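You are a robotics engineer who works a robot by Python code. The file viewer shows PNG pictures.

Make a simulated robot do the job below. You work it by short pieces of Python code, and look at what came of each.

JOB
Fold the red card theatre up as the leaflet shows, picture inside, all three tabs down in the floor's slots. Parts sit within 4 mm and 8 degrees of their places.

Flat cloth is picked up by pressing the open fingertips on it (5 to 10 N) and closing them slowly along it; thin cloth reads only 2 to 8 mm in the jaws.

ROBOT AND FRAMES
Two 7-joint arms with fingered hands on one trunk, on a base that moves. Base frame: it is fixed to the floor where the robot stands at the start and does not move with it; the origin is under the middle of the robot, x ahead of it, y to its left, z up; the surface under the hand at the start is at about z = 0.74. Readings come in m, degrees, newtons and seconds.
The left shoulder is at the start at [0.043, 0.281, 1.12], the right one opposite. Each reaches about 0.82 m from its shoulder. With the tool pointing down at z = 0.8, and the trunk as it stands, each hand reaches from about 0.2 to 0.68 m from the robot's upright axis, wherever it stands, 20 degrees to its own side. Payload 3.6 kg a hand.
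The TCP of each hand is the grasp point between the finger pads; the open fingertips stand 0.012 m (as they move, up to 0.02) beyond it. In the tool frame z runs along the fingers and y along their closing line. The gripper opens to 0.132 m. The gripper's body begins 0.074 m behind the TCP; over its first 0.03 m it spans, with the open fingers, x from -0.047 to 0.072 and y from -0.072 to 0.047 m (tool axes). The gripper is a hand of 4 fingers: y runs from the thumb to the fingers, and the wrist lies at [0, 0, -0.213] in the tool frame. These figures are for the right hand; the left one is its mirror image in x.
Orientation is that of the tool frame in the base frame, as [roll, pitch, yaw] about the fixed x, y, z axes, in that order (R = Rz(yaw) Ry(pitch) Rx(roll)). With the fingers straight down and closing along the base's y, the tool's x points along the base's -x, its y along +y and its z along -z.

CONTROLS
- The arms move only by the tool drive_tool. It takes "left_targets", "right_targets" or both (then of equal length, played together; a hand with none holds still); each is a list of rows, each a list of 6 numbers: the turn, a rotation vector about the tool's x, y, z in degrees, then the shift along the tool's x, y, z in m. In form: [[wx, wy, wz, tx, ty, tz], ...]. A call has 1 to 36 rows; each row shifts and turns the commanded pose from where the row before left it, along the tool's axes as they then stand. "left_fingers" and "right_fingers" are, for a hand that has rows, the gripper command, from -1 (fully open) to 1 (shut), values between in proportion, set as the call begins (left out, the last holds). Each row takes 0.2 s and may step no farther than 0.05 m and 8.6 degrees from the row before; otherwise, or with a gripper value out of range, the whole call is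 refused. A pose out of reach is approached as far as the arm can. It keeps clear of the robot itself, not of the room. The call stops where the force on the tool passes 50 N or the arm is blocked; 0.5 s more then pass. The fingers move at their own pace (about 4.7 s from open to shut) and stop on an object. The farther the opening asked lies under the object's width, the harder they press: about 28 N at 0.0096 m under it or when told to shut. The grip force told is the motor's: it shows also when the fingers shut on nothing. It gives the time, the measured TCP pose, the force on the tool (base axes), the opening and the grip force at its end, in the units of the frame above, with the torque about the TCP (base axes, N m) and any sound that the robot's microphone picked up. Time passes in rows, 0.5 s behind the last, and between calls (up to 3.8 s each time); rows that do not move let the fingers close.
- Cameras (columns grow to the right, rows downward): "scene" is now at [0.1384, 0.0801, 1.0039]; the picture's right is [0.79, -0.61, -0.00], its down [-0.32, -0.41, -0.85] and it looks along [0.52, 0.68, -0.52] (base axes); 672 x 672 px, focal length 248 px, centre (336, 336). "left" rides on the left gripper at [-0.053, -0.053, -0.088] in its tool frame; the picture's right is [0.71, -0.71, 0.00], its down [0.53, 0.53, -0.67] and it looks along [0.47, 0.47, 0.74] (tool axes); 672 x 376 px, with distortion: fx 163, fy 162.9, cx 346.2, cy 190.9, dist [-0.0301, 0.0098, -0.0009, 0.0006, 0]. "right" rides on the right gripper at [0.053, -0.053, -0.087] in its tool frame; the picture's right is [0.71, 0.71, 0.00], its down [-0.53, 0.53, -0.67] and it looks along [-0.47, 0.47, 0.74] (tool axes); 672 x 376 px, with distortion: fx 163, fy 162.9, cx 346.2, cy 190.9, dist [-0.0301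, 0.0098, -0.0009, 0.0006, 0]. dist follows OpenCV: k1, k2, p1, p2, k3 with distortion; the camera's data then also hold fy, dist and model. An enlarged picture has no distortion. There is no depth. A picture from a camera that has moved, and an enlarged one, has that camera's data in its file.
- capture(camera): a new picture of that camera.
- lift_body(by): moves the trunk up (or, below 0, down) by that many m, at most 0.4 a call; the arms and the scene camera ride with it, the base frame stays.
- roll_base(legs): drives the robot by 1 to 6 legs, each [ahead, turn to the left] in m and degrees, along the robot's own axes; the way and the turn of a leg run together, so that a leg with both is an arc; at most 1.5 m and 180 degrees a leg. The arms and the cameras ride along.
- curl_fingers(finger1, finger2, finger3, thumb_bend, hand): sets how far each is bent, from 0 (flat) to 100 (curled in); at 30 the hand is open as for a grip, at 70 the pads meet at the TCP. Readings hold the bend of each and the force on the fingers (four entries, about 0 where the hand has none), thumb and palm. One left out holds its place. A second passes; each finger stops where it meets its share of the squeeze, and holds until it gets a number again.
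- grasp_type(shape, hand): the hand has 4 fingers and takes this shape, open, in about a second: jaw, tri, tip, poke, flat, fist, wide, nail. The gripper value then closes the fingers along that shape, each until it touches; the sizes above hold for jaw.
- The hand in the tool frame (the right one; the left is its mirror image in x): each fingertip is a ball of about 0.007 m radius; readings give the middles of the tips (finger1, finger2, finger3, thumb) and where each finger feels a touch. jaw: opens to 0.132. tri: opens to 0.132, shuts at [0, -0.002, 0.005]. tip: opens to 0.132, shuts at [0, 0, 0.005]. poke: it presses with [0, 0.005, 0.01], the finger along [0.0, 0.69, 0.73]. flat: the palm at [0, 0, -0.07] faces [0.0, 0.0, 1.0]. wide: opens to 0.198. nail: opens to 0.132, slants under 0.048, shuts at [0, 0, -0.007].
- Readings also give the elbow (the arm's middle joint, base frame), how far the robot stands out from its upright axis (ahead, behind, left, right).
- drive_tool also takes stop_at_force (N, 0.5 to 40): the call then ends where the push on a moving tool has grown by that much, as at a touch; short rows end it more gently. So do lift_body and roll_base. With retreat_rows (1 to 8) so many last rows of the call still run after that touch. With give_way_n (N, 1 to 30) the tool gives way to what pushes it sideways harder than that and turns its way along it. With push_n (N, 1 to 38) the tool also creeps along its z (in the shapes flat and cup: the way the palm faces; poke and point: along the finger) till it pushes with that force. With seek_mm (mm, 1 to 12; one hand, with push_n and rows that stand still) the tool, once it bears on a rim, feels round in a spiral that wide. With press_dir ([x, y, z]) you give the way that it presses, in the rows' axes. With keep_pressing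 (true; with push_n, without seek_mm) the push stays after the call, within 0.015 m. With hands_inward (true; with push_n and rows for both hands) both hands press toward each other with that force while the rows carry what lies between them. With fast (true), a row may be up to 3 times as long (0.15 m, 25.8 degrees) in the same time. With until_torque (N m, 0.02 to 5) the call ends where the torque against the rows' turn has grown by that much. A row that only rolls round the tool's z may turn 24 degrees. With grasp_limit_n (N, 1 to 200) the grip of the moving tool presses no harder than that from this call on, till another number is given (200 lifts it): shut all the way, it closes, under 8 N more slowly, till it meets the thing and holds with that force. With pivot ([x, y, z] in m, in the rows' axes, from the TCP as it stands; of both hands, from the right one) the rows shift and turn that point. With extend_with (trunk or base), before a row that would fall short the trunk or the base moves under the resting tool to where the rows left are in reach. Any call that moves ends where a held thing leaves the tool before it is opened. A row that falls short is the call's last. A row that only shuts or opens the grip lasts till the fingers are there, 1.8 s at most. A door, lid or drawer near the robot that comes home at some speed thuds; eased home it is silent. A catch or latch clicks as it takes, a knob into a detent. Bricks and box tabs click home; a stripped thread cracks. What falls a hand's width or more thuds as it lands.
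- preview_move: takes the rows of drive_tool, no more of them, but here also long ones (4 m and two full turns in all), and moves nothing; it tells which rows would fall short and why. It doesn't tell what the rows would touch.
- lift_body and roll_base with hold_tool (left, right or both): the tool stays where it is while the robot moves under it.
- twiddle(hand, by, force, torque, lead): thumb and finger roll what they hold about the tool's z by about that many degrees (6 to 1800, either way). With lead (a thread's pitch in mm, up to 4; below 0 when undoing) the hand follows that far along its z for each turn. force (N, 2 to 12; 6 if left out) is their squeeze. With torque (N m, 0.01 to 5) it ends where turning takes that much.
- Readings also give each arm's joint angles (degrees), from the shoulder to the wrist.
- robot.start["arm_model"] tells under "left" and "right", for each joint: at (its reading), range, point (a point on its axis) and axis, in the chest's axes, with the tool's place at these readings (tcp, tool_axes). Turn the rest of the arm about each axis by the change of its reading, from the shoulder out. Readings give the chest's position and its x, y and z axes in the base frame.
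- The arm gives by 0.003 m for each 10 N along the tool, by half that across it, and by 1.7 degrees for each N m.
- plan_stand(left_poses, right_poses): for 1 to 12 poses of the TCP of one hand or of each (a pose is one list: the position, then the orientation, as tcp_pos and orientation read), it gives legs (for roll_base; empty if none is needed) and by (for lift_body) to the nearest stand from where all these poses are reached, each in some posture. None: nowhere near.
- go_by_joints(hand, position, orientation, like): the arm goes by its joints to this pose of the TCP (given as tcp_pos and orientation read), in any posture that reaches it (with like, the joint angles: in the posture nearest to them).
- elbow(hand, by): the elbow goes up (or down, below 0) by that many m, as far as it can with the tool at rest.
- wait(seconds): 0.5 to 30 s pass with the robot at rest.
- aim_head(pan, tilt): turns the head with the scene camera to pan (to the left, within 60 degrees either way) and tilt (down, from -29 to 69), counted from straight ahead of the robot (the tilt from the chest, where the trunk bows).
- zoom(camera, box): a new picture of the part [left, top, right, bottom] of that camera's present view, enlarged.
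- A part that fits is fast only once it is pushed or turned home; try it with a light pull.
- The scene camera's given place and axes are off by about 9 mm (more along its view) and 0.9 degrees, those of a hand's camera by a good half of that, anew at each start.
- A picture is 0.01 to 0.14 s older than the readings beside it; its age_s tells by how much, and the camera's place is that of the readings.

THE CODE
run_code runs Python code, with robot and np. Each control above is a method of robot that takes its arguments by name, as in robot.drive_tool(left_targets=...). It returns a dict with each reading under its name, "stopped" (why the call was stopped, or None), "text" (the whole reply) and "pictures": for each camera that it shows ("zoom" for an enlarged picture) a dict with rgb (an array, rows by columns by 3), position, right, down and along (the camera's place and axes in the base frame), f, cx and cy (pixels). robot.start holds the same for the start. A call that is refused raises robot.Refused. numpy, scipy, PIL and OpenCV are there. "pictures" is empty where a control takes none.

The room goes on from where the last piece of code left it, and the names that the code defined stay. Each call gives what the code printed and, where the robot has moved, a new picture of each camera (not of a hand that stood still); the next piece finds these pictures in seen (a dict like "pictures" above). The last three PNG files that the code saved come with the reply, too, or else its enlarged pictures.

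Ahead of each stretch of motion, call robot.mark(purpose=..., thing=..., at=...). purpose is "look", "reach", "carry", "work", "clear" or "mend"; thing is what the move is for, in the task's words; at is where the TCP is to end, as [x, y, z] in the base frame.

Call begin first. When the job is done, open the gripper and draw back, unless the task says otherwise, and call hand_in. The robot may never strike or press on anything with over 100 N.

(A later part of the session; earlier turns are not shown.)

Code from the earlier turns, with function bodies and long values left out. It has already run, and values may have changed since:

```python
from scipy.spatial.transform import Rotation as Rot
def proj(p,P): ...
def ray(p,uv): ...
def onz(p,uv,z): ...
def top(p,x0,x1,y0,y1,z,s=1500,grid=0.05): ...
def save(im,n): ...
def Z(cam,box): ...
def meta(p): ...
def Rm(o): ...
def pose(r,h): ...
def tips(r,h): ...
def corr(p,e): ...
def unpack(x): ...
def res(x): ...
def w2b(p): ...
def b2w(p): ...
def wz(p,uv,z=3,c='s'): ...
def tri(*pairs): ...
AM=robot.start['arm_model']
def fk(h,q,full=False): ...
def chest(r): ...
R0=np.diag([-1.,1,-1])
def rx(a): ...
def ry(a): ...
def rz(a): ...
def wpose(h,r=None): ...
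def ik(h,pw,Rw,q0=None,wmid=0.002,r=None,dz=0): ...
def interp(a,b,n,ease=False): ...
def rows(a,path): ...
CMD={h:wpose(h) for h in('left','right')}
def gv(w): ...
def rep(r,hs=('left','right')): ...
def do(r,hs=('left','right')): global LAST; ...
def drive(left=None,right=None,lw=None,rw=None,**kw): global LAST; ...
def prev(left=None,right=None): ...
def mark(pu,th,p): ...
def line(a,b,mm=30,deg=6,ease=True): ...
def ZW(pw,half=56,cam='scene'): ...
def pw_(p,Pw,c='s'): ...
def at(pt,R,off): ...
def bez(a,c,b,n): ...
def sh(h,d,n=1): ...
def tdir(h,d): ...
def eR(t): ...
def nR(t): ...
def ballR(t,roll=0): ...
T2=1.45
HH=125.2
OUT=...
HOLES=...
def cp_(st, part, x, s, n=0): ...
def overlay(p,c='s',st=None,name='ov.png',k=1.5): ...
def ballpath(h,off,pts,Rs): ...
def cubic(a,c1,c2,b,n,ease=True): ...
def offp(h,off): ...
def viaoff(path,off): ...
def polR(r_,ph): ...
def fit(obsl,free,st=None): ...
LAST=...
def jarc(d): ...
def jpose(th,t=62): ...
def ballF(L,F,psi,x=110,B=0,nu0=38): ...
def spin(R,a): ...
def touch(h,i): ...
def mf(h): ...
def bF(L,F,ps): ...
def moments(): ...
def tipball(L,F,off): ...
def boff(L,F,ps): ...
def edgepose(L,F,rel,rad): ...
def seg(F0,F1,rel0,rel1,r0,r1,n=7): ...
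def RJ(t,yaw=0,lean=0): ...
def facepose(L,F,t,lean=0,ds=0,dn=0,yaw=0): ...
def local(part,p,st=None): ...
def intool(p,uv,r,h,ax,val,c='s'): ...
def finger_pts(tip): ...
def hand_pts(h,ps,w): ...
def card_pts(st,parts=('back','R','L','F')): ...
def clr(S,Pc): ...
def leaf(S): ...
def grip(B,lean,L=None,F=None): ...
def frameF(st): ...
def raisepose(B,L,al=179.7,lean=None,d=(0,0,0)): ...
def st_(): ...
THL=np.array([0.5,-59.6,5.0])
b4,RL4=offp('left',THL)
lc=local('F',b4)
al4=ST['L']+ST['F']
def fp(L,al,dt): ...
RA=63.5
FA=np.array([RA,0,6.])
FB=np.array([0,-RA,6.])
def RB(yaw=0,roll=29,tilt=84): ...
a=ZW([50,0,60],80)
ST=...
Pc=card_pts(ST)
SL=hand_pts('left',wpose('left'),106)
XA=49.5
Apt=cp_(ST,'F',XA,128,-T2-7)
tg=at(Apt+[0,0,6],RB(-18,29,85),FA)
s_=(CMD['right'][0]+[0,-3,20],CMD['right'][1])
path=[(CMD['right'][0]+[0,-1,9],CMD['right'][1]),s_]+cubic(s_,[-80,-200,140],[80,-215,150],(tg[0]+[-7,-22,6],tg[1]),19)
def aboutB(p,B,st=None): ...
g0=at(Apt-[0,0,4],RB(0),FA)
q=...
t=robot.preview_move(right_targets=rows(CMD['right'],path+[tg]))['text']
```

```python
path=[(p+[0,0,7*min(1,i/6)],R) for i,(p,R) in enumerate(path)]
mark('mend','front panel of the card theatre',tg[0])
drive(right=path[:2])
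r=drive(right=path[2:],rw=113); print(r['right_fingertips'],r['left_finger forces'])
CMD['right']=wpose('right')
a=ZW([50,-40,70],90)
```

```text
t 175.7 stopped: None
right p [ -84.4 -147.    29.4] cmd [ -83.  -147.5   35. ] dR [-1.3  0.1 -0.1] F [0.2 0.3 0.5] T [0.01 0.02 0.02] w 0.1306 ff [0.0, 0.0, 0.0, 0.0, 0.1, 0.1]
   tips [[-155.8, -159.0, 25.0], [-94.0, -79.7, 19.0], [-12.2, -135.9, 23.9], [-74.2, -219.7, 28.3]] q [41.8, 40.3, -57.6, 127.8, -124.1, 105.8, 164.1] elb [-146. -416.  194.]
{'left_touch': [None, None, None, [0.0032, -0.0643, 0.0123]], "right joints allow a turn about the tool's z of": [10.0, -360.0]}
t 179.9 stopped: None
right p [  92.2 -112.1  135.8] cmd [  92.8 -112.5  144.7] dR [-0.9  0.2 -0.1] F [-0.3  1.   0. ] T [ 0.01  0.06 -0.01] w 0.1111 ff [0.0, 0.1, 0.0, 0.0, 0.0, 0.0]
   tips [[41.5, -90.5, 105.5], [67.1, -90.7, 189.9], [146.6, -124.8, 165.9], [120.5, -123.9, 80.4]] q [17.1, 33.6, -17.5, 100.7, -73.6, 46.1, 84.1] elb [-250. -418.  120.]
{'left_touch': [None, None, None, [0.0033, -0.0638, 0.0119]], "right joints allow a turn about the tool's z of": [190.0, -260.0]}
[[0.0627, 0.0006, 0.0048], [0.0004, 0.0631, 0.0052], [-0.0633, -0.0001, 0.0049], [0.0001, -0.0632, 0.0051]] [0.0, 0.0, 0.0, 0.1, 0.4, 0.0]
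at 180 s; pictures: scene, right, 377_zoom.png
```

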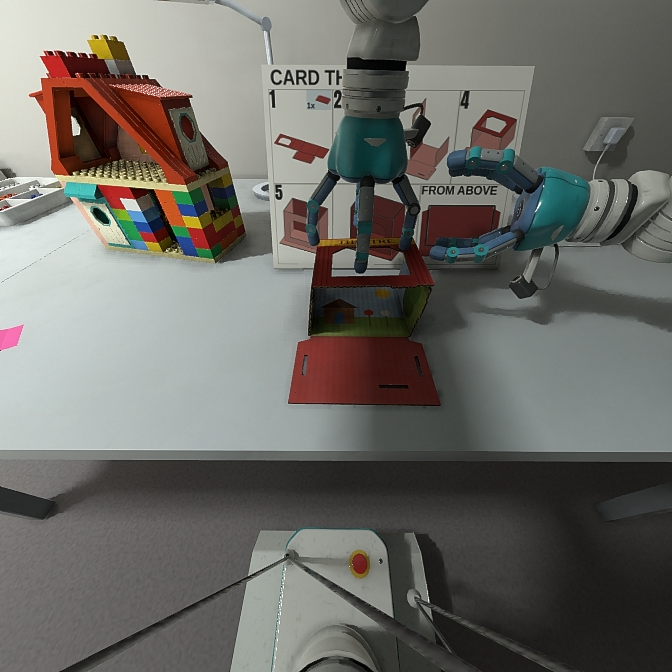

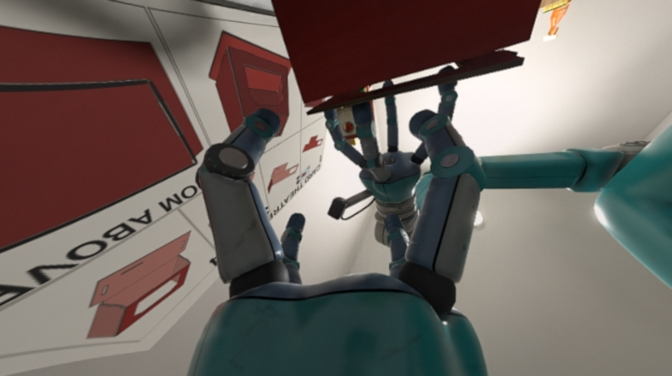

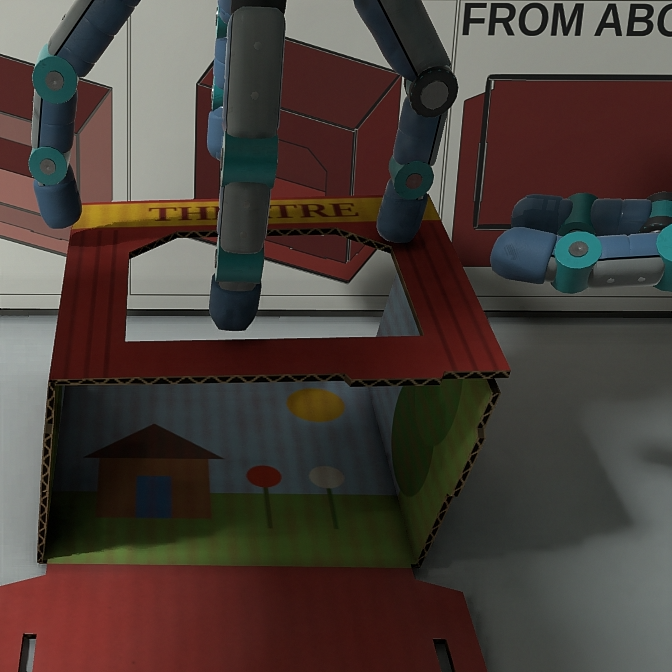

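```python
ST=fit([('s',a,[(('F',22.5,22.2,-T2),(125,341)),(('F',22.5,118.3,-T2),(423,336)),(('F',2.3,140.3,-T2),(510,371)),(('F',HH,140.3,-T2),(430,195)),(('L',2.3,80.1,-T2),(47,381)),(('floor',0,67,T2),(47,565)),(('floor',-11.8,-83.2,T2),(463,592)),(('floor',-33.6,72.4,T2),(21,634)),(('floor',-33.6,-67.8,T2),(433,639)),(('R',2.3,78.3,-T2),(500,394))])],['x','y','yaw','F','L','R'])
print(local('F',b2w(tips(LAST,'left'))[3]), pw_(a,b2w(tips(LAST,'right'))))
RA=63.1; FA=np.array([RA,0,5.]); FB=np.array([0,-RA,5.])
Apt=cp_(ST,'F',50.5,130,-T2-7); print(Apt)
tg=at(Apt+[0,0,3],RB(-20,29,85),FA)
print(clr(hand_pts('right',tg,113),hand_pts('left',wpose('left'),106)))
mark('mend','front panel of the card theatre',tg[0]-[0,0,7])
drive(right=bez(CMD['right'],tg[0]+[0,0,5],tg,5))
r=drive(right=sh('right',[0,0,-9],6),stop_at_force=2.5); print(touch('right',0),r['left_finger forces'])
a=ZW([50,-20,70],80); d_=ZW(cp_(ST,'F',60,140,0),150,'right')
```

```text
{'x': 0.56, 'y': -3.21, 'yaw': -0.67, 'R': 84.5, 'L': 96.85, 'F': 81.13, 'B': 0, 'z': 0, 'roll': 0, 'pitch': 0} res [-0.5  0.9  1.1  0.3  0.1  0.  -0.6 -0.3 -0.3  1.4  0.2 -1.4 -0.6  1.1  1.9 -0.8 -1.4  0.4  0.1 -0.8]
[ 85.7 118.4  -7.9] [[516.3452 252.8211]
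 [581.0122 -81.1625]
 [581.0545 -50.8387]
 [526.8328 217.148 ]]
[ 50.2452 -72.9708  94.0077]
16.812907785078373
t 181.3 stopped: None
right p [101.6 -94.3 128.3] cmd [101.1 -94.6 127.9] dR [-0.6  0.3 -0.3] F [ 0.3 -0.1  0.8] T [ 0.02 -0.01 -0.02] w 0.1111 ff [0.0, 0.0, 0.0, 0.0, 0.0, 0.1]
   tips [[50.8, -72.8, 98.2], [76.6, -73.3, 182.6], [156.2, -106.8, 158.3], [130.0, -105.6, 72.8]] q [19.1, 31.1, -19.2, 97.4, -73.9, 45.7, 82.5] elb [-240. -405.  116.]
{'left_touch': [None, None, None, [0.003, -0.0638, 0.0122]], "right joints allow a turn about the tool's z of": [190.0, -250.0]}
t 182.8 stopped: None
right p [102.3 -95.4 120. ] cmd [101.1 -94.6 118.9] dR [-0.5  0.2 -0.2] F [-0.7  0.7  0.3] T [-0.01  0.01  0.02] w 0.1111 ff [0.5, 0.0, 0.0, 0.0, 0.0, 0.1]
   tips [[51.5, -74.0, 89.9], [77.2, -74.6, 174.3], [156.9, -107.9, 150.0], [130.7, -106.5, 64.5]] q [18.8, 30.4, -19.2, 96.0, -73.3, 46.2, 80.6] elb [-238. -399.  116.]
{'right_touch': [[0.0698, -0.0035, 0.0057], None, None, None], "right joints allow a turn about the tool's z of": [190.0, -250.0]}
[-3.9  1.7 -7.1] [0.0, 0.0, 0.1, 0.0, 0.0, 0.1]
at 183 s; pictures: scene, right, 382_zoom.png, 384_zoom.png
```

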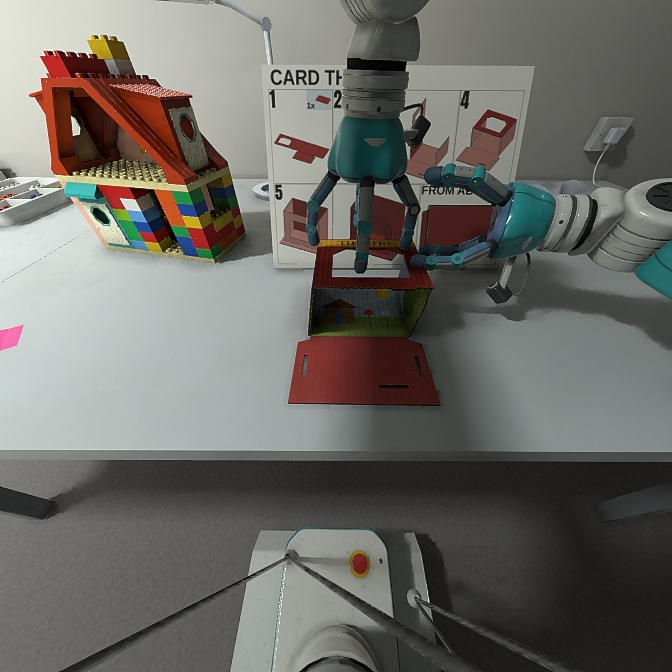

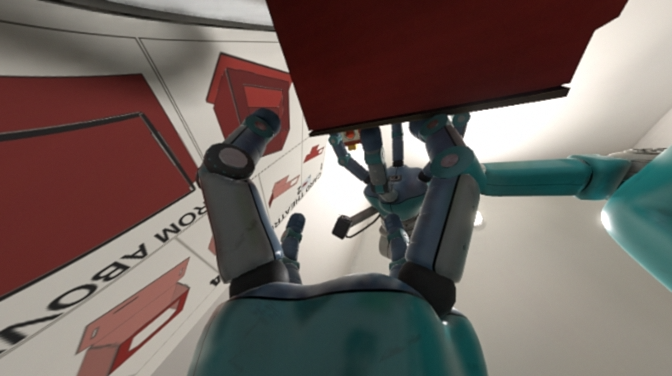

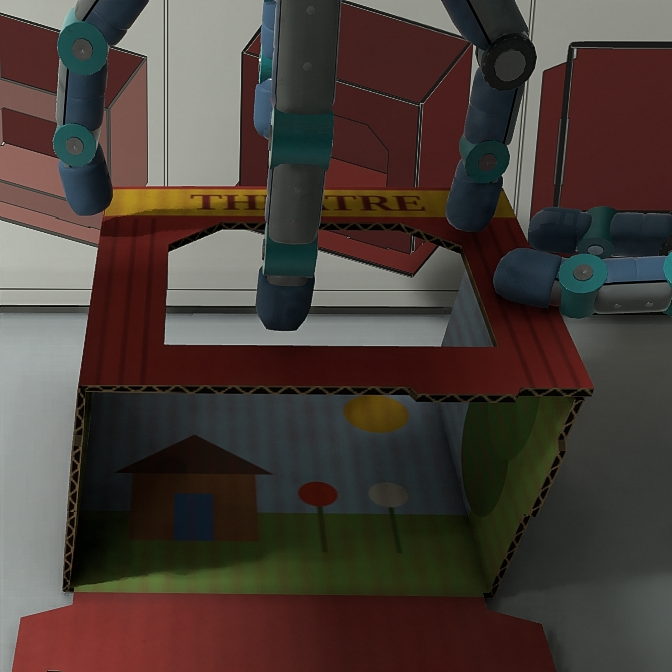

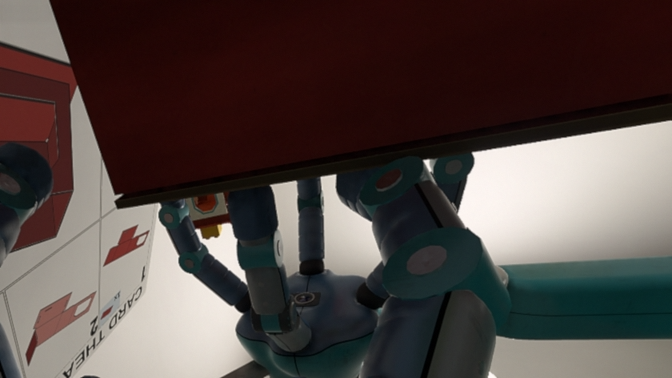

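```python
r=robot.capture(camera='scene'); save(r['pictures']['scene'],'a.png') if False else None
from PIL import Image
Image.fromarray(r['pictures']['scene']['rgb']).save('a.png')
z1=ZW([30,0,40],130,'scene')
print(type(z1))
try:
    Image.fromarray(z1['rgb']).save('b.png')
except Exception as e: print(e)
r=robot.capture(camera='right'); Image.fromarray(r['pictures']['right']['rgb']).save('c.png')
print(r['text'])
```

```text
<class 'dict'>
taken
at 183 s; pictures: a.png, b.png, c.png
```

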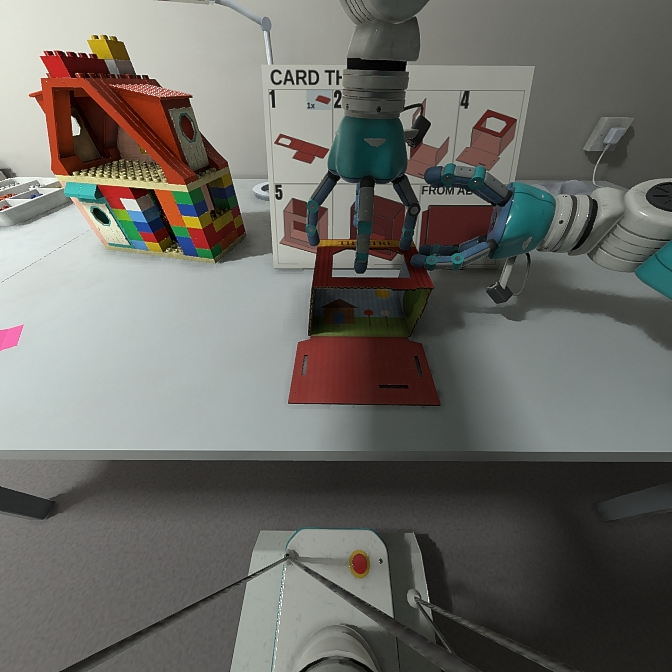

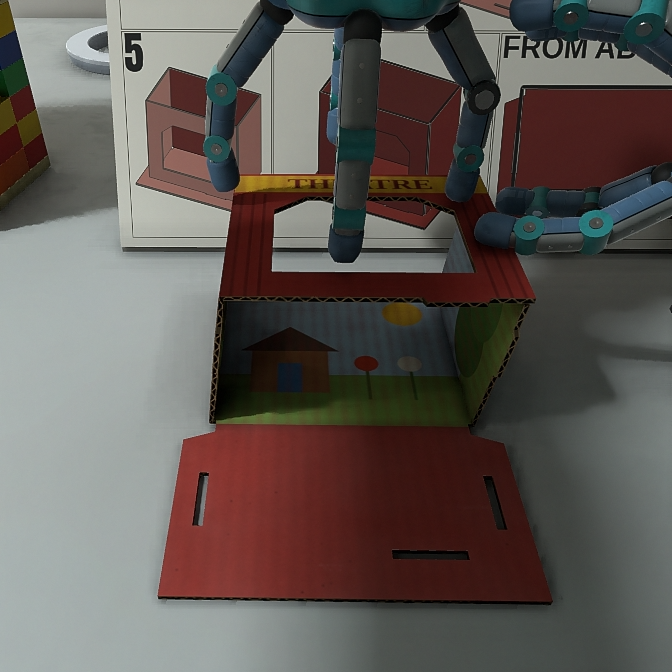

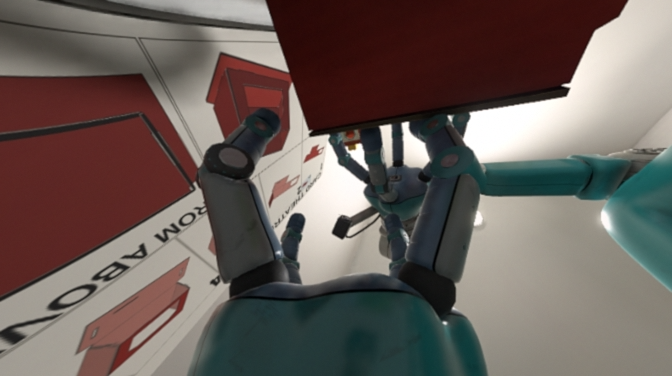

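```python
z1=ZW([0,-8,42],70,'scene'); overlay(z1,'s',name='a.png',k=1.5); save(z1['rgb'],'b.png')
z2=ZW([10,-75,80],30,'scene'); save(z2['rgb'],'c.png')
print(OUT); print(HOLES)
for k in [('F',0,0,-T2),('F',0,140.3,-T2),('F',0,140.3,T2),('R',0,78.3,-T2),('R',0,78.3,T2),('L',0,80.1,-T2),('L',0,0,-T2),('R',0,0,-T2)]:
    print(k,pw_(z1,cp_(ST,*k),'s').round(1),pw_(z2,cp_(ST,*k),'s').round(1))
```

```text
{'floor': [(0, 67), (-5.4, 67.5), (-11.8, 83.2), (-101.7, 83.2), (-101.7, -83.2), (-11.8, -83.2), (-5.4, -67.5), (0, -67)], 'back': [(0, 67), (0, -67), (2.3, -70), (125.2, -70), (125.2, 70), (2.3, 70)], 'R': [(2.3, 0), (2.3, 36), (-0.8, 37.3), (-0.8, 63), (2.3, 64.2), (2.3, 78.3), (125.2, 78.3), (125.2, 0)], 'L': [(2.3, 0), (2.3, 36), (-0.8, 37.3), (-0.8, 63), (2.3, 64.2), (2.3, 80.1), (125.2, 80.1), (125.2, 0)], 'F': [(2.3, 0), (2.3, 88.8), (-0.8, 90.6), (-0.8, 119), (2.3, 120.5), (2.3, 140.3), (125.2, 140.3), (125.2, 0)]}
{'floor': [[(-33.6, 67.7), (-33.6, 72.4), (-65.4, 72.4), (-65.4, 67.7)], [(-33.6, -67.8), (-33.6, -72.5), (-65.4, -72.5), (-65.4, -67.8)], [(-77.3, -18.2), (-77.3, -52.2), (-82, -52.2), (-82, -18.2)]], 'F': [[(22.5, 22.2), (82.5, 22.2), (98.4, 39), (98.4, 101.4), (82.5, 118.3), (22.5, 118.3)]]}
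('F', 0, 0, -1.45) [ 78.6 204.8] [-925.5  354.6]
('F', 0, 140.3, -1.45) [672.3 194.6] [460.  330.8]
('F', 0, 140.3, 1.45) [669.2 204.9] [452.8 354.9]
('R', 0, 78.3, -1.45) [659.4 223.1] [429.7 397.3]
('R', 0, 78.3, 1.45) [647.6 222. ] [402.3 394.7]
('L', 0, 80.1, -1.45) [ 73.2 209.2] [-938.1  364.8]
('L', 0, 0, -1.45) [ 59.7 439.4] [-969.5  902.2]
('R', 0, 0, -1.45) [556.9 447.3] [190.6 920.6]
at 183 s; pictures: a.png, b.png, c.png
```

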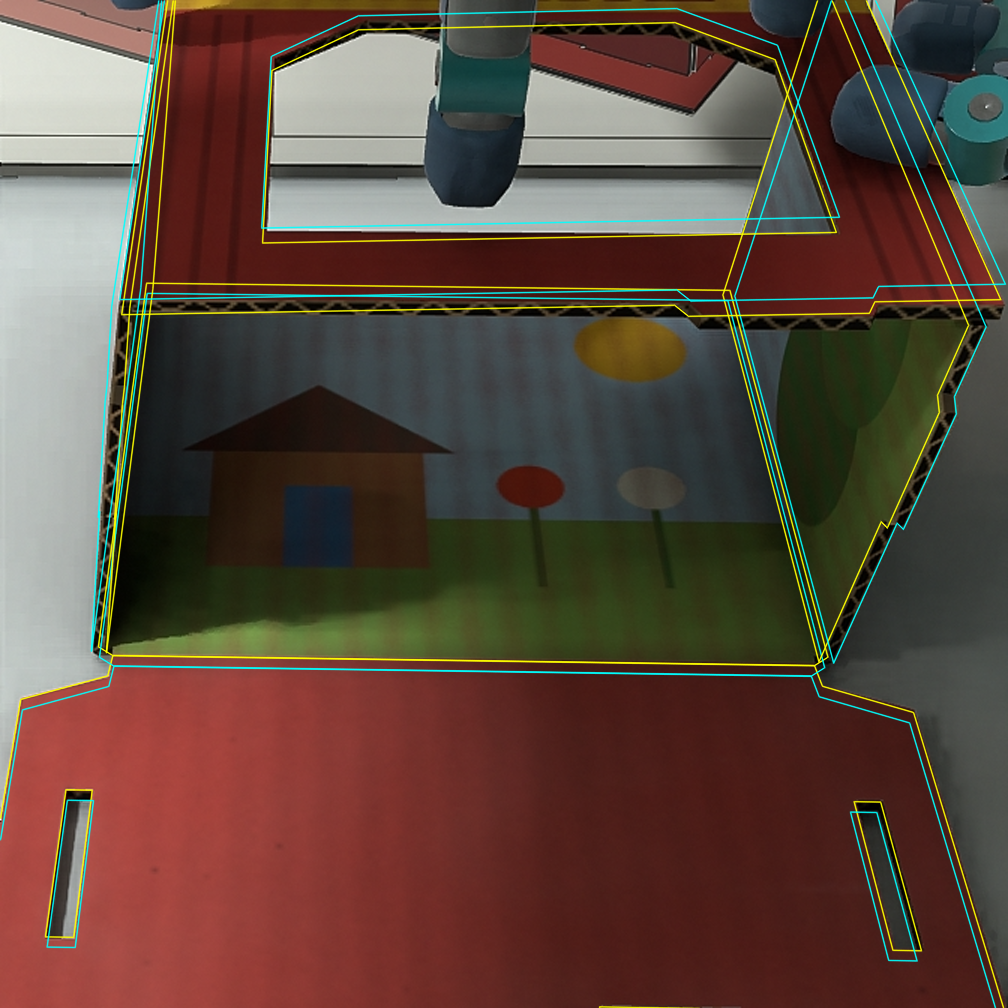

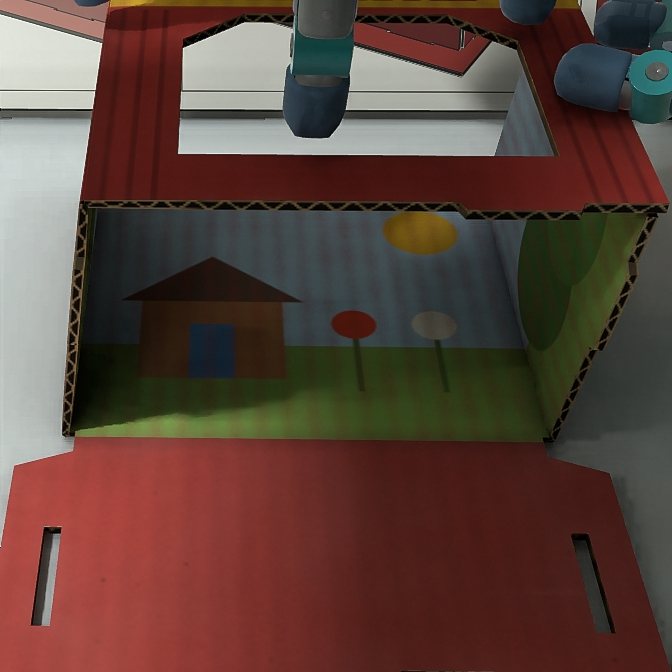

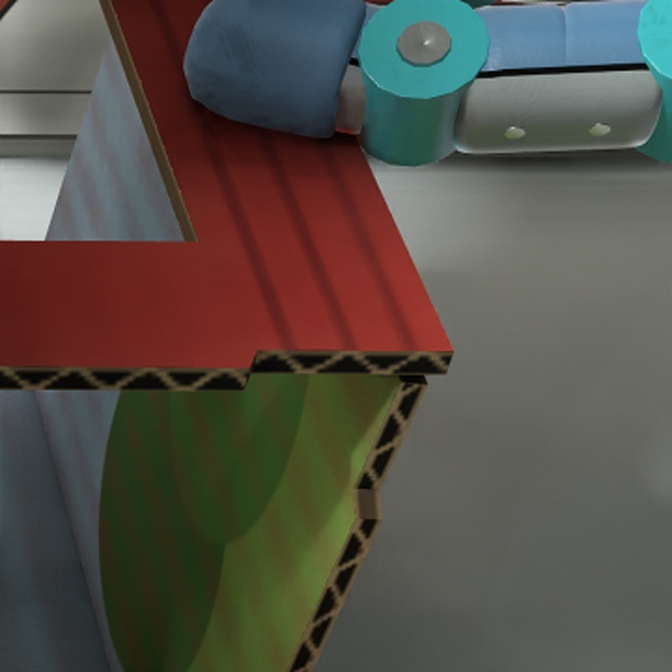

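```python
ST=fit([('s',z2,[(('F',2.3,140.3,-T2),(452,351)),(('F',2.3,140.3,T2),(451,373)),(('R',2.3,78.3,-T2),(427,382)),(('R',2.3,78.3,T2),(401,380)),(('F',22.5,118.3,-T2),(196,241)),(('F',2.3,120.5,-T2),(256,351))]),
('s',z1,[(('F',22.5,22.2,-T2),(179,154)),(('F',2.3,0,-T2),(82,201)),(('floor',-11.8,83.2,T2),(14,466)),(('floor',-11.8,-83.2,T2),(610,474)),(('floor',-33.6,72.4,T2),(44,527)),(('floor',-33.6,-72.5,T2),(587,534)),(('floor',-65.4,72.4,T2),(32,625)),(('floor',-65.4,-72.5,T2),(614,633))])],['x','y','yaw','R','L','F'],ST)
overlay(z2,'s',name='a.png',k=1.5)
rep(LAST); st_()
print(local('F',b2w(tips(LAST,'right'))[0]), local('R',b2w(tips(LAST,'right'))[3]), touch('right',0))
print({k:v for k,v in LAST.items() if k.startswith('right')})
```

```text
{'x': 0.53, 'y': -3.36, 'yaw': -0.48, 'R': 84.3, 'L': 97.45, 'F': 82.16, 'B': 0, 'z': 0, 'roll': 0, 'pitch': 0} res [ 0.8 -0.6 -6.   1.   0.5  1.2 -0.7  0.6  2.2  0.1  3.  -1.5 -1.1  0.5  1.6 -0.8 -0.1  0.6 -1.  -0.2  0.4 -0.1  0.5 -0.4 -0.8  0.   1.1 -0.3]
t 182.8 stopped: None
left p [87.7 -1.6 98.9] cmd [87.  -2.  98.1] dR [-0.2  0.2 -0. ] F [ 0.9 -0.2 -0.1] T [ 0.    0.01 -0.03] w 0.108 ff [0.0, 0.0, 0.1, 0.0, 0.0, 0.1]
   tips [[146.9, -3.4, 95.4], [89.2, 58.0, 95.1], [26.6, 0.8, 92.6], [85.8, -62.1, 92.1]] q [89.6, 14.3, -82.1, 69.7, -92.2, 80.8, -18.7] elb [-29. 258. 361.]
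right p [102.3 -95.4 120. ] cmd [101.1 -94.6 118.9] dR [-0.5  0.2 -0.2] F [-0.7  0.7  0.3] T [-0.01  0.01  0.02] w 0.1111 ff [0.5, 0.0, 0.0, 0.0, 0.0, 0.1]
   tips [[51.5, -74.0, 89.9], [77.2, -74.6, 174.3], [156.9, -107.9, 150.0], [130.7, -106.5, 64.5]] q [18.8, 30.4, -19.2, 96.0, -73.3, 46.2, 80.6] elb [-238. -399.  116.]
{'right_touch': [[0.0698, -0.0035, 0.0057], None, None, None], "right joints allow a turn about the tool's z of": [190.0, -250.0]}
L [ 0.89 -0.16 -0.1 ] [ 0.    0.01 -0.03] R [-0.72  0.73  0.3 ] [0.5, 0.0, 0.0, 0.0, 0.0, 0.1]
[ 51.6 129.8  -8.1] [131.1  65.9 -25.7] [-3.9  1.7 -7.1]
{'right_tcp_pos': [0.5525, 0.4222, 0.8608], 'right_orientation': [96.3, 28.8, 178.4], 'right_ft_force': [-0.9, 0.5, 0.3], 'right_torque': [-0.01, 0.01, 0.02], 'right_gripper_width': 0.1111, 'right_finger_force': 0.1, 'right_shape': 'jaw', 'right_bend': [36.0, 36.0, 36.0, 37.0], 'right_finger forces': [0.5, 0.0, 0.0, 0.0, 0.0, 0.1], 'right_fingertips': [[0.0627, 0.0006, 0.0048], [0.0004, 0.0631, 0.0052], [-0.0633, -0.0001, 0.0049], [0.0001, -0.0632, 0.0051]], 'right_touch': [[0.0698, -0.0035, 0.0057], None, None, None], 'right_joint angles': [18.8, 30.4, -19.2, 96.0, -73.3, 46.2, 80.6], 'right_elbow': [0.3108, 0.0359, 0.8572], "right joints allow a turn about the tool's z of": [190.0, -250.0]}
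at 183 s; pictures: a.png
```

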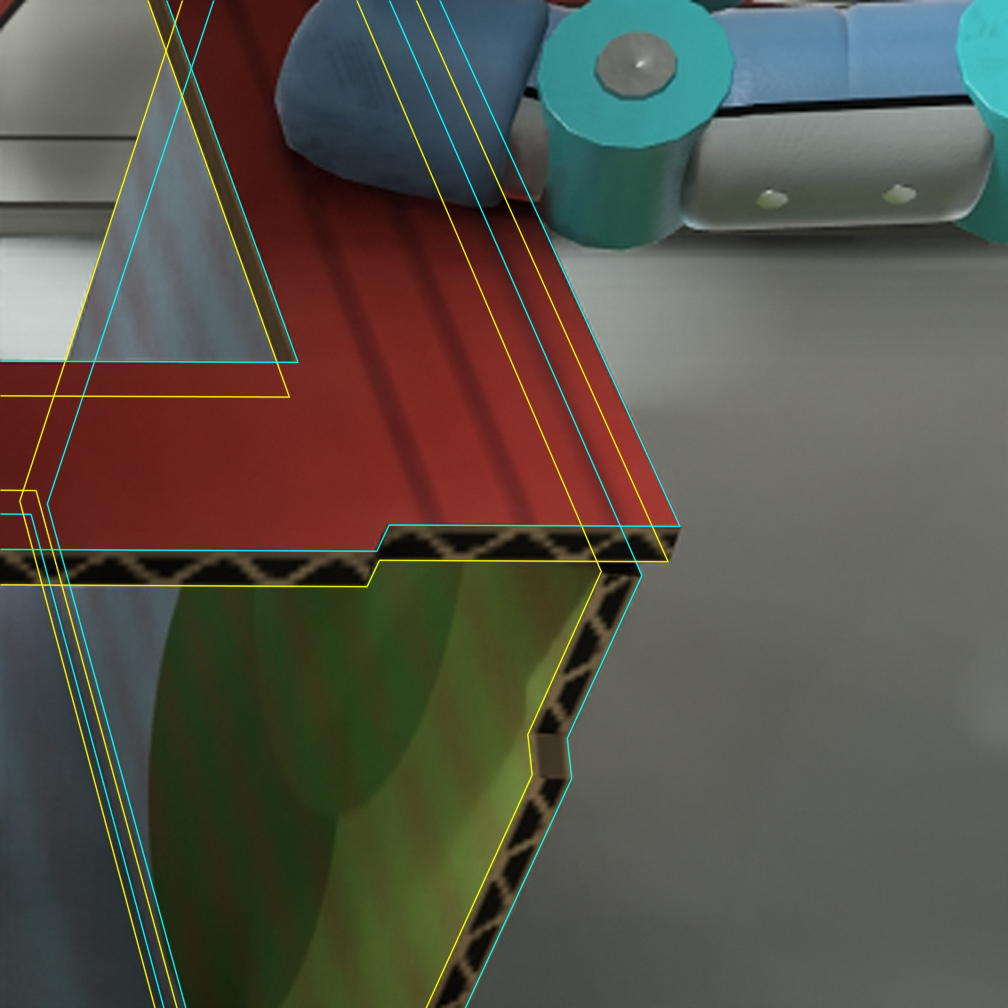

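```python
print({k:v for k,v in LAST.items() if 'allow' in k})
CAM=np.array([-238,28,252.])
def tabclr(S):
    dx=np.maximum(-150-S[:,0],0); dz=np.maximum(S[:,2],0)
    d=np.where((dx==0)&(dz==0),np.maximum(S[:,2],-150-S[:,0]),np.hypot(dx,dz)); return d-S[:,3]
def los(S,P):
    o=[]
    for p in P:
        d=p-CAM; L=np.linalg.norm(d); d=d/L; t=np.clip((S[:,:3]-CAM)@d,0,L); o.append((np.linalg.norm(S[:,:3]-CAM-t[:,None]*d,axis=1)-S[:,3]).min())
    return np.round(o)
S90=dict(ST,L=90,R=90,F=90,B=90); P90=card_pts(S90)
KP=[cp_(S90,'L',0,50,0),cp_(S90,'R',0,50,0),cp_(S90,'F',0,105,0),cp_(S90,'F',125,0,0),cp_(S90,'F',125,140,0)]
for Y in(30,10,-10):
  for lean in(35,45):
    for w in(132,150):
      for yaw,back in((90,0),(90,-8),(80,0),(100,0)):
        R=ry(-back)@rx(-lean)@rz(yaw)@R0; rr=w/2+7
        ps=at(cp_(ST,'floor',-93.5,Y,T2+7),R,[0,-rr,5]); S=hand_pts('left',ps,w)
        tc=tabclr(S); tc=np.delete(tc,range(63,84))
        wr=ps[0]-213*R[:,2]
        print(Y,lean,w,yaw,back,'tab',tc.min().round(0),'box',round(clr(S,P90),1),'head',round(np.linalg.norm(wr-CAM)-62),'los',los(S,KP),ik('left',*ps))
```

```text
50. 103.] (array([  30.,   35.,  -69.,  132., -141.,   68.,   78.]), np.float64(0.0), np.float64(0.0), array([-200.,  449.,  136.]))
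30 35 150 100 0 tab 26.0 box 4.9 head 79 los [ 3. 33. 15. 29. 77.] (array([  33.,   30.,  -70.,  132., -141.,   72.,  103.]), np.float64(0.0), np.float64(0.0), array([-180.,  424.,  136.]))
30 45 132 90 0 tab 6.0 box 4.9 head 129 los [12. 47. 27. 50. 96.] (array([  17.,   32.,  -57.,  130., -137.,   63.,   72.]), np.float64(0.0), np.float64(0.0), array([-261.,  448.,  106.]))
30 45 132 90 -8 tab 8.0 box 4.9 head 135 los [ 7. 35. 14. 37. 85.] (array([  25.,   36.,  -61.,  129., -126.,   60.,   79.]), np.float64(0.0), np.float64(0.0), array([-218.,  458.,  131.]))
30 45 132 80 0 tab -6.0 box 4.9 head 141 los [ 13.  64.  43.  60. 112.] (array([  15.,   34.,  -57.,  129., -135.,   62.,   60.]), np.float64(0.0), np.float64(0.0), array([-269.,  456.,  108.]))
30 45 132 100 0 tab 16.0 box 4.9 head 118 los [11. 30. 10. 39. 81.] (array([  18.,   31.,  -58.,  131., -137.,   65.,   84.]), np.float64(0.0), np.float64(0.0), array([-252.,  440.,  105.]))
30 45 150 90 0 tab 15.0 box 4.9 head 126 los [20. 49. 31. 56. 96.] (array([  15.,   32.,  -57.,  131., -138.,   64.,   72.]), np.float64(0.0), np.float64(0.0), array([-272.,  447.,  102.]))
30 45 150 90 -8 tab 17.0 box 4.9 head 130 los [14. 35. 17. 42. 82.] (array([  24.,   35.,  -60.,  130., -128.,   61.,   80.]), np.float64(0.0), np.float64(0.0), array([-227.,  457.,  126.]))
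30 45 150 80 0 tab 1.0 box 4.9 head 139 los [ 21.  67.  48.  66. 114.] (array([  13.,   33.,  -56.,  131., -137.,   63.,   59.]), np.float64(0.0), np.float64(0.0), array([-281.,  455.,  104.]))
30 45 150 100 0 tab 19.0 box 4.9 head 114 los [17. 30. 14. 44. 79.] (array([  17.,   30.,  -58.,  132., -139.,   66.,   84.]), np.float64(0.0), np.float64(0.0), array([-261.,  437.,  101.]))
10 35 132 90 0 tab 6.0 box 4.9 head 80 los [-5. 37. 19. 22. 74.] (array([  36.,   30.,  -72.,  129., -141.,   68.,   94.]), np.float64(0.0), np.float64(0.0), array([-167.,  418.,  143.]))
10 35 132 90 -8 tab 9.0 box 4.9 head 91 los [-15.  24.   5.   9.  73.] (array([  42.,   32.,  -72.,  127., -128.,   64.,   96.]), np.float64(0.0), np.float64(0.0), array([-140.,  420.,  168.]))
10 35 132 80 0 tab -6.0 box 4.9 head 92 los [ 4. 52. 33. 32. 86.] (array([  35.,   32.,  -72.,  129., -140.,   67.,   82.]), np.float64(0.0), np.float64(0.0), array([-174.,  430.,  143.]))
10 35 132 100 0 tab 17.0 box 4.9 head 70 los [-15.  22.   5.  11.  63.] (array([  37.,   28.,  -71.,  128., -140.,   70.,  105.]), np.float64(0.0), np.float64(0.0), array([-161.,  406.,  142.]))
10 35 150 90 0 tab 15.0 box 4.9 head 76 los [ 1. 44. 26. 24. 72.] (array([  35.,   30.,  -72.,  130., -142.,   70.,   94.]), np.float64(0.0), np.float64(0.0), array([-172.,  417.,  138.]))
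10 35 150 90 -8 tab 17.0 box 4.9 head 85 los [-11.  30.  11.  13.  76.] (array([  41.,   31.,  -72.,  128., -130.,   65.,   97.]), np.float64(0.0), np.float64(0.0), array([-145.,  420.,  163.]))
10 35 150 80 0 tab 2.0 box 4.9 head 89 los [11. 60. 35. 35. 85.] (array([  33.,   32.,  -72.,  130., -142.,   68.,   82.]), np.float64(0.0), np.float64(0.0), array([-182.,  430.,  137.]))
10 35 150 100 0 tab 26.0 box 4.9 head 64 los [-9. 28. 12. 13. 59.] (array([  36.,   27.,  -72.,  130., -142.,   71.,  106.]), np.float64(0.0), np.float64(0.0), array([-165.,  404.,  138.]))
10 45 132 90 0 tab 6.0 box 4.9 head 113 los [11. 40. 21. 41. 88.] (array([  19.,   30.,  -60.,  128., -139.,   63.,   75.]), np.float64(0.0), np.float64(0.0), array([-248.,  432.,  103.]))
10 45 132 90 -8 tab 8.0 box 4.9 head 120 los [ 2. 27.  7. 27. 76.] (array([  28.,   33.,  -63.,  127., -128.,   60.,   82.]), np.float64(0.0), np.float64(0.0), array([-206.,  440.,  127.]))
10 45 132 80 0 tab -6.0 box 4.9 head 125 los [ 15.  56.  35.  50. 103.] (array([  18.,   31.,  -59.,  128., -138.,   62.,   63.]), np.float64(0.0), np.float64(0.0), array([-256.,  441.,  104.]))
10 45 132 100 0 tab 16.0 box 4.9 head 103 los [ 1. 24.  5. 31. 73.] (array([  21.,   28.,  -60.,  129., -139.,   65.,   87.]), np.float64(0.0), np.float64(0.0), array([-239.,  423.,  103.]))
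10 45 150 90 0 tab 15.0 box 4.9 head 110 los [17. 45. 28. 47. 91.] (array([  18.,   29.,  -60.,  130., -140.,   64.,   75.]), np.float64(0.0), np.float64(0.0), array([-258.,  431.,   99.]))
10 45 150 90 -8 tab 17.0 box 4.9 head 115 los [ 6. 30. 13. 32. 77.] (array([  26.,   32.,  -62.,  128., -130.,   61.,   82.]), np.float64(0.0), np.float64(0.0), array([-215.,  439.,  122.]))
10 45 150 80 0 tab 2.0 box 4.9 head 123 los [ 22.  62.  35.  57. 108.] (array([  16.,   31.,  -59.,  129., -139.,   63.,   62.]), np.float64(0.0), np.float64(0.0), array([-268.,  440.,  100.]))
10 45 150 100 0 tab 19.0 box 4.9 head 98 los [ 5. 28. 12. 36. 74.] (array([  20.,   27.,  -61.,  130., -141.,   66.,   87.]), np.float64(0.0), np.float64(0.0), array([-247.,  421.,   98.]))
-10 35 132 90 0 tab 7.0 box 4.9 head 66 los [-14.  32.  14.   3.  56.] (array([  39.,   27.,  -74.,  126., -141.,   68.,   97.]), np.float64(0.0), np.float64(0.0), array([-152.,  398.,  146.]))
-10 35 132 90 -8 tab 9.0 box 4.9 head 78 los [-30.  18.  -1.  -5.  61.] (array([  45.,   28.,  -74.,  124., -129.,   64.,   99.]), np.float64(0.0), np.float64(0.0), array([-129.,  400.,  169.]))
-10 35 132 80 0 tab -6.0 box 4.9 head 77 los [-7. 45. 15. 13. 68.] (array([  38.,   29.,  -74.,  127., -141.,   66.,   86.]), np.float64(0.0), np.float64(0.0), array([-158.,  410.,  146.]))
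-10 35 132 100 0 tab 17.0 box 4.9 head 56 los [-19.  18.   2.  -7.  45.] (array([  40.,   25.,  -74.,  126., -141.,   70.,  108.]), np.float64(0.0), np.float64(0.0), array([-148.,  386.,  145.]))
-10 35 150 90 0 tab 16.0 box 4.9 head 61 los [-6. 37. 15.  5. 54.] (array([  38.,   26.,  -75.,  128., -143.,   69.,   98.]), np.float64(0.0), np.float64(0.0), array([-157.,  397.,  141.]))
-10 35 150 90 -8 tab 18.0 box 4.9 head 72 los [-23.  23.   6.  -1.  60.] (array([  44.,   28.,  -74.,  126., -130.,   65.,  100.]), np.float64(0.0), np.float64(0.0), array([-133.,  399.,  164.]))
-10 35 150 80 0 tab 2.0 box 4.9 head 74 los [ 0. 49. 15. 16. 67.] (array([  37.,   29.,  -75.,  128., -143.,   68.,   86.]), np.float64(0.0), np.float64(0.0), array([-165.,  411.,  140.]))
-10 35 150 100 0 tab 26.0 box 4.9 head 50 los [-15.  23.   6.  -7.  41.] (array([  39.,   24.,  -74.,  127., -142.,   71.,  109.]), np.float64(0.0), np.float64(0.0), array([-152.,  384.,  141.]))
-10 45 132 90 0 tab 6.0 box 4.9 head 99 los [-1. 34. 15. 32. 81.] (array([  22.,   27.,  -63.,  126., -141.,   63.,   78.]), np.float64(0.0), np.float64(0.0), array([-234.,  416.,  102.]))
-10 45 132 90 -8 tab 8.0 box 4.9 head 105 los [-14.  20.   3.  18.  68.] (array([  30.,   29.,  -65.,  125., -130.,   60.,   85.]), np.float64(0.0), np.float64(0.0), array([-195.,  422.,  125.]))
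-10 45 132 80 0 tab -6.0 box 4.9 head 110 los [ 7. 49. 15. 41. 96.] (array([  21.,   28.,  -62.,  126., -140.,   62.,   66.]), np.float64(0.0), np.float64(0.0), array([-242.,  424.,  102.]))
-10 45 132 100 0 tab 16.0 box 4.9 head 88 los [-10.  19.   4.  22.  66.] (array([  24.,   25.,  -63.,  126., -141.,   65.,   90.]), np.float64(0.0), np.float64(0.0), array([-225.,  407.,  102.]))
-10 45 150 90 0 tab 15.0 box 4.9 head 95 los [ 6. 41. 15. 34. 86.] (array([  20.,   26.,  -63.,  127., -142.,   64.,   78.]), np.float64(0.0), np.float64(0.0), array([-243.,  415.,   97.]))
-10 45 150 90 -8 tab 17.0 box 4.9 head 100 los [-8. 26. 10. 23. 72.] (array([  28.,   29.,  -65.,  126., -132.,   61.,   85.]), np.float64(0.0), np.float64(0.0), array([-202.,  421.,  120.]))
-10 45 150 80 0 tab 2.0 box 4.9 head 108 los [ 14.  49.  15.  45. 102.] (array([  18.,   28.,  -62.,  127., -141.,   63.,   65.]), np.float64(0.0), np.float64(0.0), array([-253.,  424.,   97.]))
-10 45 150 100 0 tab 19.0 box 4.9 head 83 los [-4. 26. 11. 24. 70.] (array([  22.,   25.,  -63.,  128., -143.,   66.,   91.]), np.float64(0.0), np.float64(0.0), array([-232.,  404.,   98.]))
at 183 s; pictures: none, as the robot has not moved
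```

```python
print(AM['left']['range'])
RLH=rx(-36)@rz(95)@R0; WL=144
TH=[0,-(WL/2+7),3]
goal=at(cp_(ST,'floor',-93.5,18,T2+7+10),RLH,TH)
a=CMD['left']; n=26
P=[a[0],a[0]+[-10,25,70],goal[0]+[10,30,170],goal[0]]
rv=Rot.from_matrix(a[1].T@goal[1]).as_rotvec()
pathL=[]
for i in range(1,n+1):
    t=i/n; t=0.4*t+0.6*(3*t*t-2*t**3)
    p=(1-t)**3*P[0]+3*(1-t)**2*t*P[1]+3*(1-t)*t*t*P[2]+t**3*P[3]
    u=np.clip((i/n-0.1)/0.8,0,1); u=0.4*u+0.6*(3*u*u-2*u**3)
    pathL.append((p,a[1]@Rot.from_rotvec(rv*u).as_matrix()))
Pc=card_pts(ST); SR=hand_pts('right',CMD['right'],111)
for i,ps in enumerate(pathL):
    w=min(WL,108+(i+1)*6)
    S=hand_pts('left',ps,w); wr=ps[0]-213*ps[1][:,2]
    print(i,ps[0].round(0),'box',round(clr(S,Pc),1),'rh',round(clr(S,SR),1),'tab',tabclr(S).min().round(0),'head',round(np.linalg.norm(wr-CAM)-62),'rot',round(np.linalg.norm(rows(a,pathL)[i][:3]),1))
prev(left=pathL)
```

```text
[[-66.0, 170.0], [-23.0, 147.0], [-147.0, 147.0], [2.0, 144.0], [-164.0, 164.0], [-115.0, 115.0], [-172.0, 172.0]]
0 [ 86.  -1. 102.] box 5.1 rh 10.4 tab 88.0 head 264 rot 0.0
1 [ 85.   1. 106.] box 9.8 rh 8.9 tab 93.0 head 263 rot 0.0
2 [ 82.   3. 112.] box 15.3 rh 8.1 tab 98.0 head 262 rot 0.9
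3 [ 78.   5. 118.] box 22.0 rh 9.1 tab 105.0 head 262 rot 2.7
4 [ 72.   8. 124.] box 29.3 rh 10.9 tab 111.0 head 261 rot 3.4
5 [ 64.  10. 130.] box 35.9 rh 9.8 tab 116.0 head 259 rot 4.1
6 [ 53.  13. 136.] box 37.0 rh 10.6 tab 119.0 head 255 rot 4.7
7 [ 41.  15. 141.] box 39.7 rh 13.0 tab 122.0 head 249 rot 5.2
8 [ 27.  18. 146.] box 41.6 rh 18.9 tab 124.0 head 241 rot 5.6
9 [ 11.  20. 150.] box 42.2 rh 28.1 tab 125.0 head 231 rot 5.9
10 [ -6.  22. 152.] box 41.8 rh 38.3 tab 124.0 head 219 rot 6.2
11 [-24.  24. 153.] box 41.0 rh 50.5 tab 121.0 head 206 rot 6.3
12 [-42.  25. 152.] box 39.3 rh 64.4 tab 117.0 head 191 rot 6.4
13 [-61.  26. 150.] box 39.0 rh 79.5 tab 111.0 head 175 rot 6.4
14 [-79.  27. 145.] box 49.2 rh 90.2 tab 103.0 head 159 rot 6.3
15 [-96.  27. 139.] box 56.7 rh 98.7 tab 94.0 head 142 rot 6.2
16 [-112.   27.  131.] box 55.2 rh 107.5 tab 83.0 head 127 rot 5.9
17 [-126.   26.  121.] box 55.6 rh 116.3 tab 71.0 head 112 rot 5.6
18 [-138.   25.  110.] box 58.3 rh 125.2 tab 58.0 head 99 rot 5.2
19 [-148.   23.   98.] box 63.1 rh 133.7 tab 44.0 head 89 rot 4.7
20 [-156.   21.   85.] box 69.6 rh 141.9 tab 30.0 head 81 rot 4.1
21 [-162.   19.   71.] box 77.1 rh 149.5 tab 20.0 head 77 rot 3.4
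22 [-166.   17.   58.] box 85.0 rh 156.3 tab 17.0 head 74 rot 2.7
23 [-169.   15.   46.] box 89.8 rh 161.2 tab 19.0 head 74 rot 0.9
24 [-171.   13.   35.] box 87.8 rh 165.0 tab 18.0 head 75 rot 0.0
25 [-172.   12.   26.] box 86.5 rh 168.1 tab 11.0 head 76 rot 0.0
every row is in reach
left
at 183 s; pictures: scene
```

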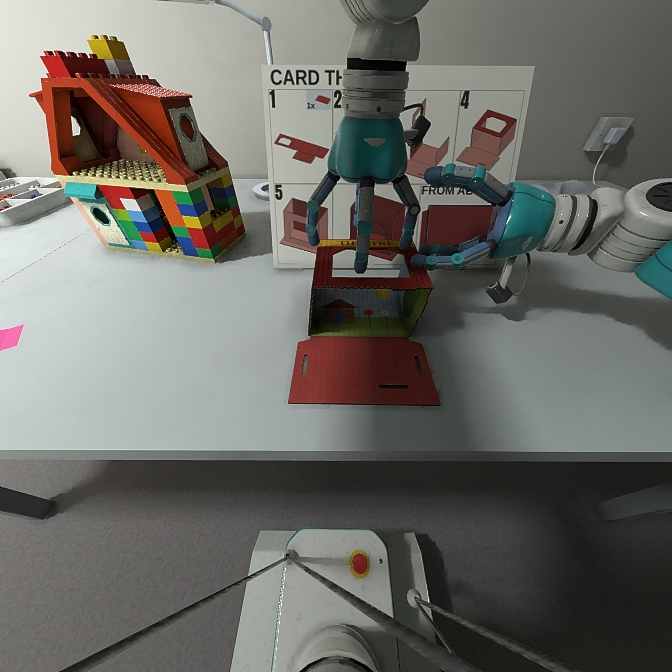

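```python
P=[a[0],a[0]+[-10,70,62],goal[0]+[10,40,160],goal[0]]
pathL=[]
for i in range(1,n+1):
    t=i/n; t=0.5*t+0.5*(3*t*t-2*t**3)
    p=(1-t)**3*P[0]+3*(1-t)**2*t*P[1]+3*(1-t)*t*t*P[2]+t**3*P[3]
    u=np.clip((i/n-0.1)/0.8,0,1); u=0.4*u+0.6*(3*u*u-2*u**3)
    pathL.append((p,a[1]@Rot.from_rotvec(rv*u).as_matrix()))
m=[]
for i,ps in enumerate(pathL):
    S=hand_pts('left',ps,min(WL,108+(i+2)*8)); m.append((clr(S,Pc),clr(S,SR),tabclr(S).min()))
m=np.array(m); print(m.min(0),m[:8].round(0).T)
assert m.min()>4
mark('reach','theatre floor (to hold it down)',goal[0]-[0,0,10])
r=drive(left=pathL,lw=WL*132/198,grasp_limit_n=200); st_()
print(LAST['left_fingertips'], local('floor',b2w(tips(LAST,'left'))[3]))
```

```text
[ 5.3148 13.1825 11.282 ] [[  5.  10.  15.  21.  29.  33.  34.  36.]
 [ 13.  16.  20.  22.  24.  27.  29.  33.]
 [ 88.  92.  98. 104. 110. 113. 116. 118.]]
t 188.4 stopped: None
left p [-171.1   11.4   28.7] cmd [-171.5   11.6   26.4] dR [ 0.4  0.1 -0.2] F [ 0.4 -0.5  0.5] T [-0.04  0.    0.  ] w 0.1417 ff [0.0, 0.0, 0.0, 0.0, 0.0, 0.1]
   tips [[-177.7, 73.2, -17.4], [-249.7, 4.3, 31.9], [-164.5, -53.3, 72.6], [-91.3, 14.9, 22.3]] q [49.7, 33.7, -82.5, 131.9, -140.8, 60.4, 112.4] elb [-117.  419.  198.]
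{'right_touch': [[0.0694, -0.0044, 0.0041], None, None, None], "left joints allow a turn about the tool's z of": [330.0, -130.0]}
L [ 0.37 -0.52  0.5 ] [-0.04  0.    0.  ] R [-0.58 -0.56  0.4 ] [0.5, 0.0, 0.0, 0.0, 0.0, 0.0]
[[-0.0774, 0.0, 0.0016], [0.0008, 0.079, 0.0018], [0.0784, 0.0001, 0.0019], [0.0002, -0.0801, 0.0029]] [-92.   17.5  20.8]
at 188 s; pictures: scene, left
```

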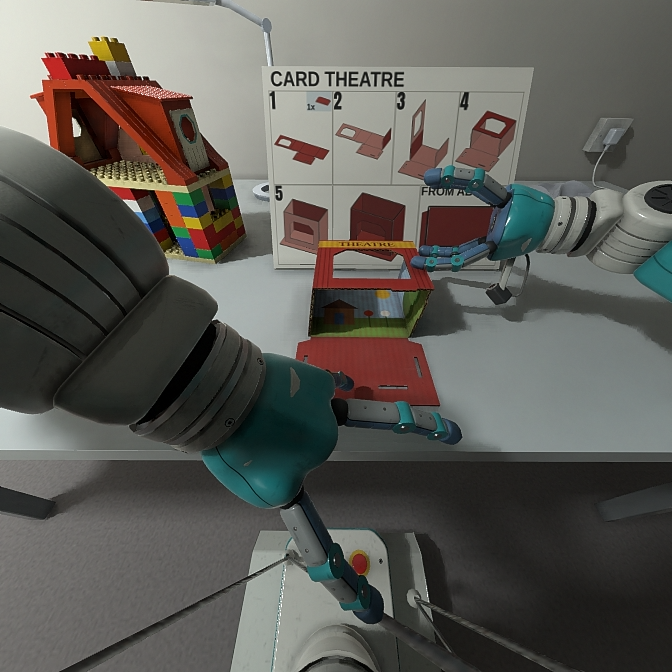

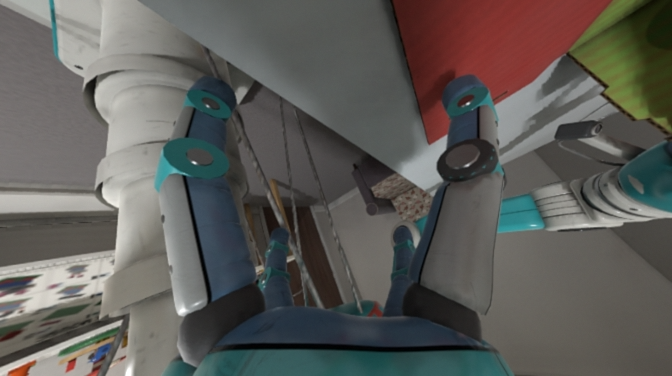

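```python
mark('work','theatre floor (hold it down)',CMD['left'][0]+[-2,0,-13])
p=sh('left',[-2,0,-10],3); p+= [p[-1]]*9
r=drive(left=p,push_n=18,press_dir=tdir('left',[0,0,-1]),keep_pressing=True); st_()
print(LAST['left_fingertips'], local('floor',b2w(tips(LAST,'left'))[3]), touch('left',3))
z1=ZW([-30,-8,20],100,'scene'); overlay(z1,'s',name='a.png',k=1.5)
```

```text
t 191.3 stopped: None
left p [-168.3   11.3    6.4] cmd [-173.5   11.6   16.4] dR [-0.5 -3.6  0.2] F [ 2.1  2.1 19.3] T [ 0.16 -1.68  0.19] w 0.1439 ff [0.0, 0.0, 0.0, 0.1, 19.4, 0.0]
   tips [[-172.3, 72.2, -41.1], [-246.9, 3.8, 4.6], [-164.2, -52.6, 51.8], [-87.5, 17.0, 6.7]] q [45.6, 33.3, -84.0, 130.2, -148.5, 59.5, 110.9] elb [-134.  424.  182.]
{'left_mean force': [0.04, 0.67, 17.13], 'left_still pressing with': 18, 'left_touch': [None, None, None, [-0.0037, -0.0855, 0.0048]], 'right_mean force': [-0.08, -0.02, 0.39], 'right_touch': [[0.0696, -0.0038, 0.0049], None, None, None], "left joints allow a turn about the tool's z of": [330.0, -130.0]}
L [ 0.23  0.63 17.13] [ 0.16 -1.68  0.19] R [-0.08  0.    0.39] [0.4, 0.0, 0.0, 0.1, 0.0, 0.0]
[[-0.0774, 0.0, 0.0016], [0.0008, 0.079, 0.0018], [0.0784, 0.0001, 0.0019], [-0.0002, -0.081, 0.0007]] [-88.2  19.6   5.2] [ 4.5  0.7 -5.3]
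at 191 s; pictures: scene, left, a.png
```

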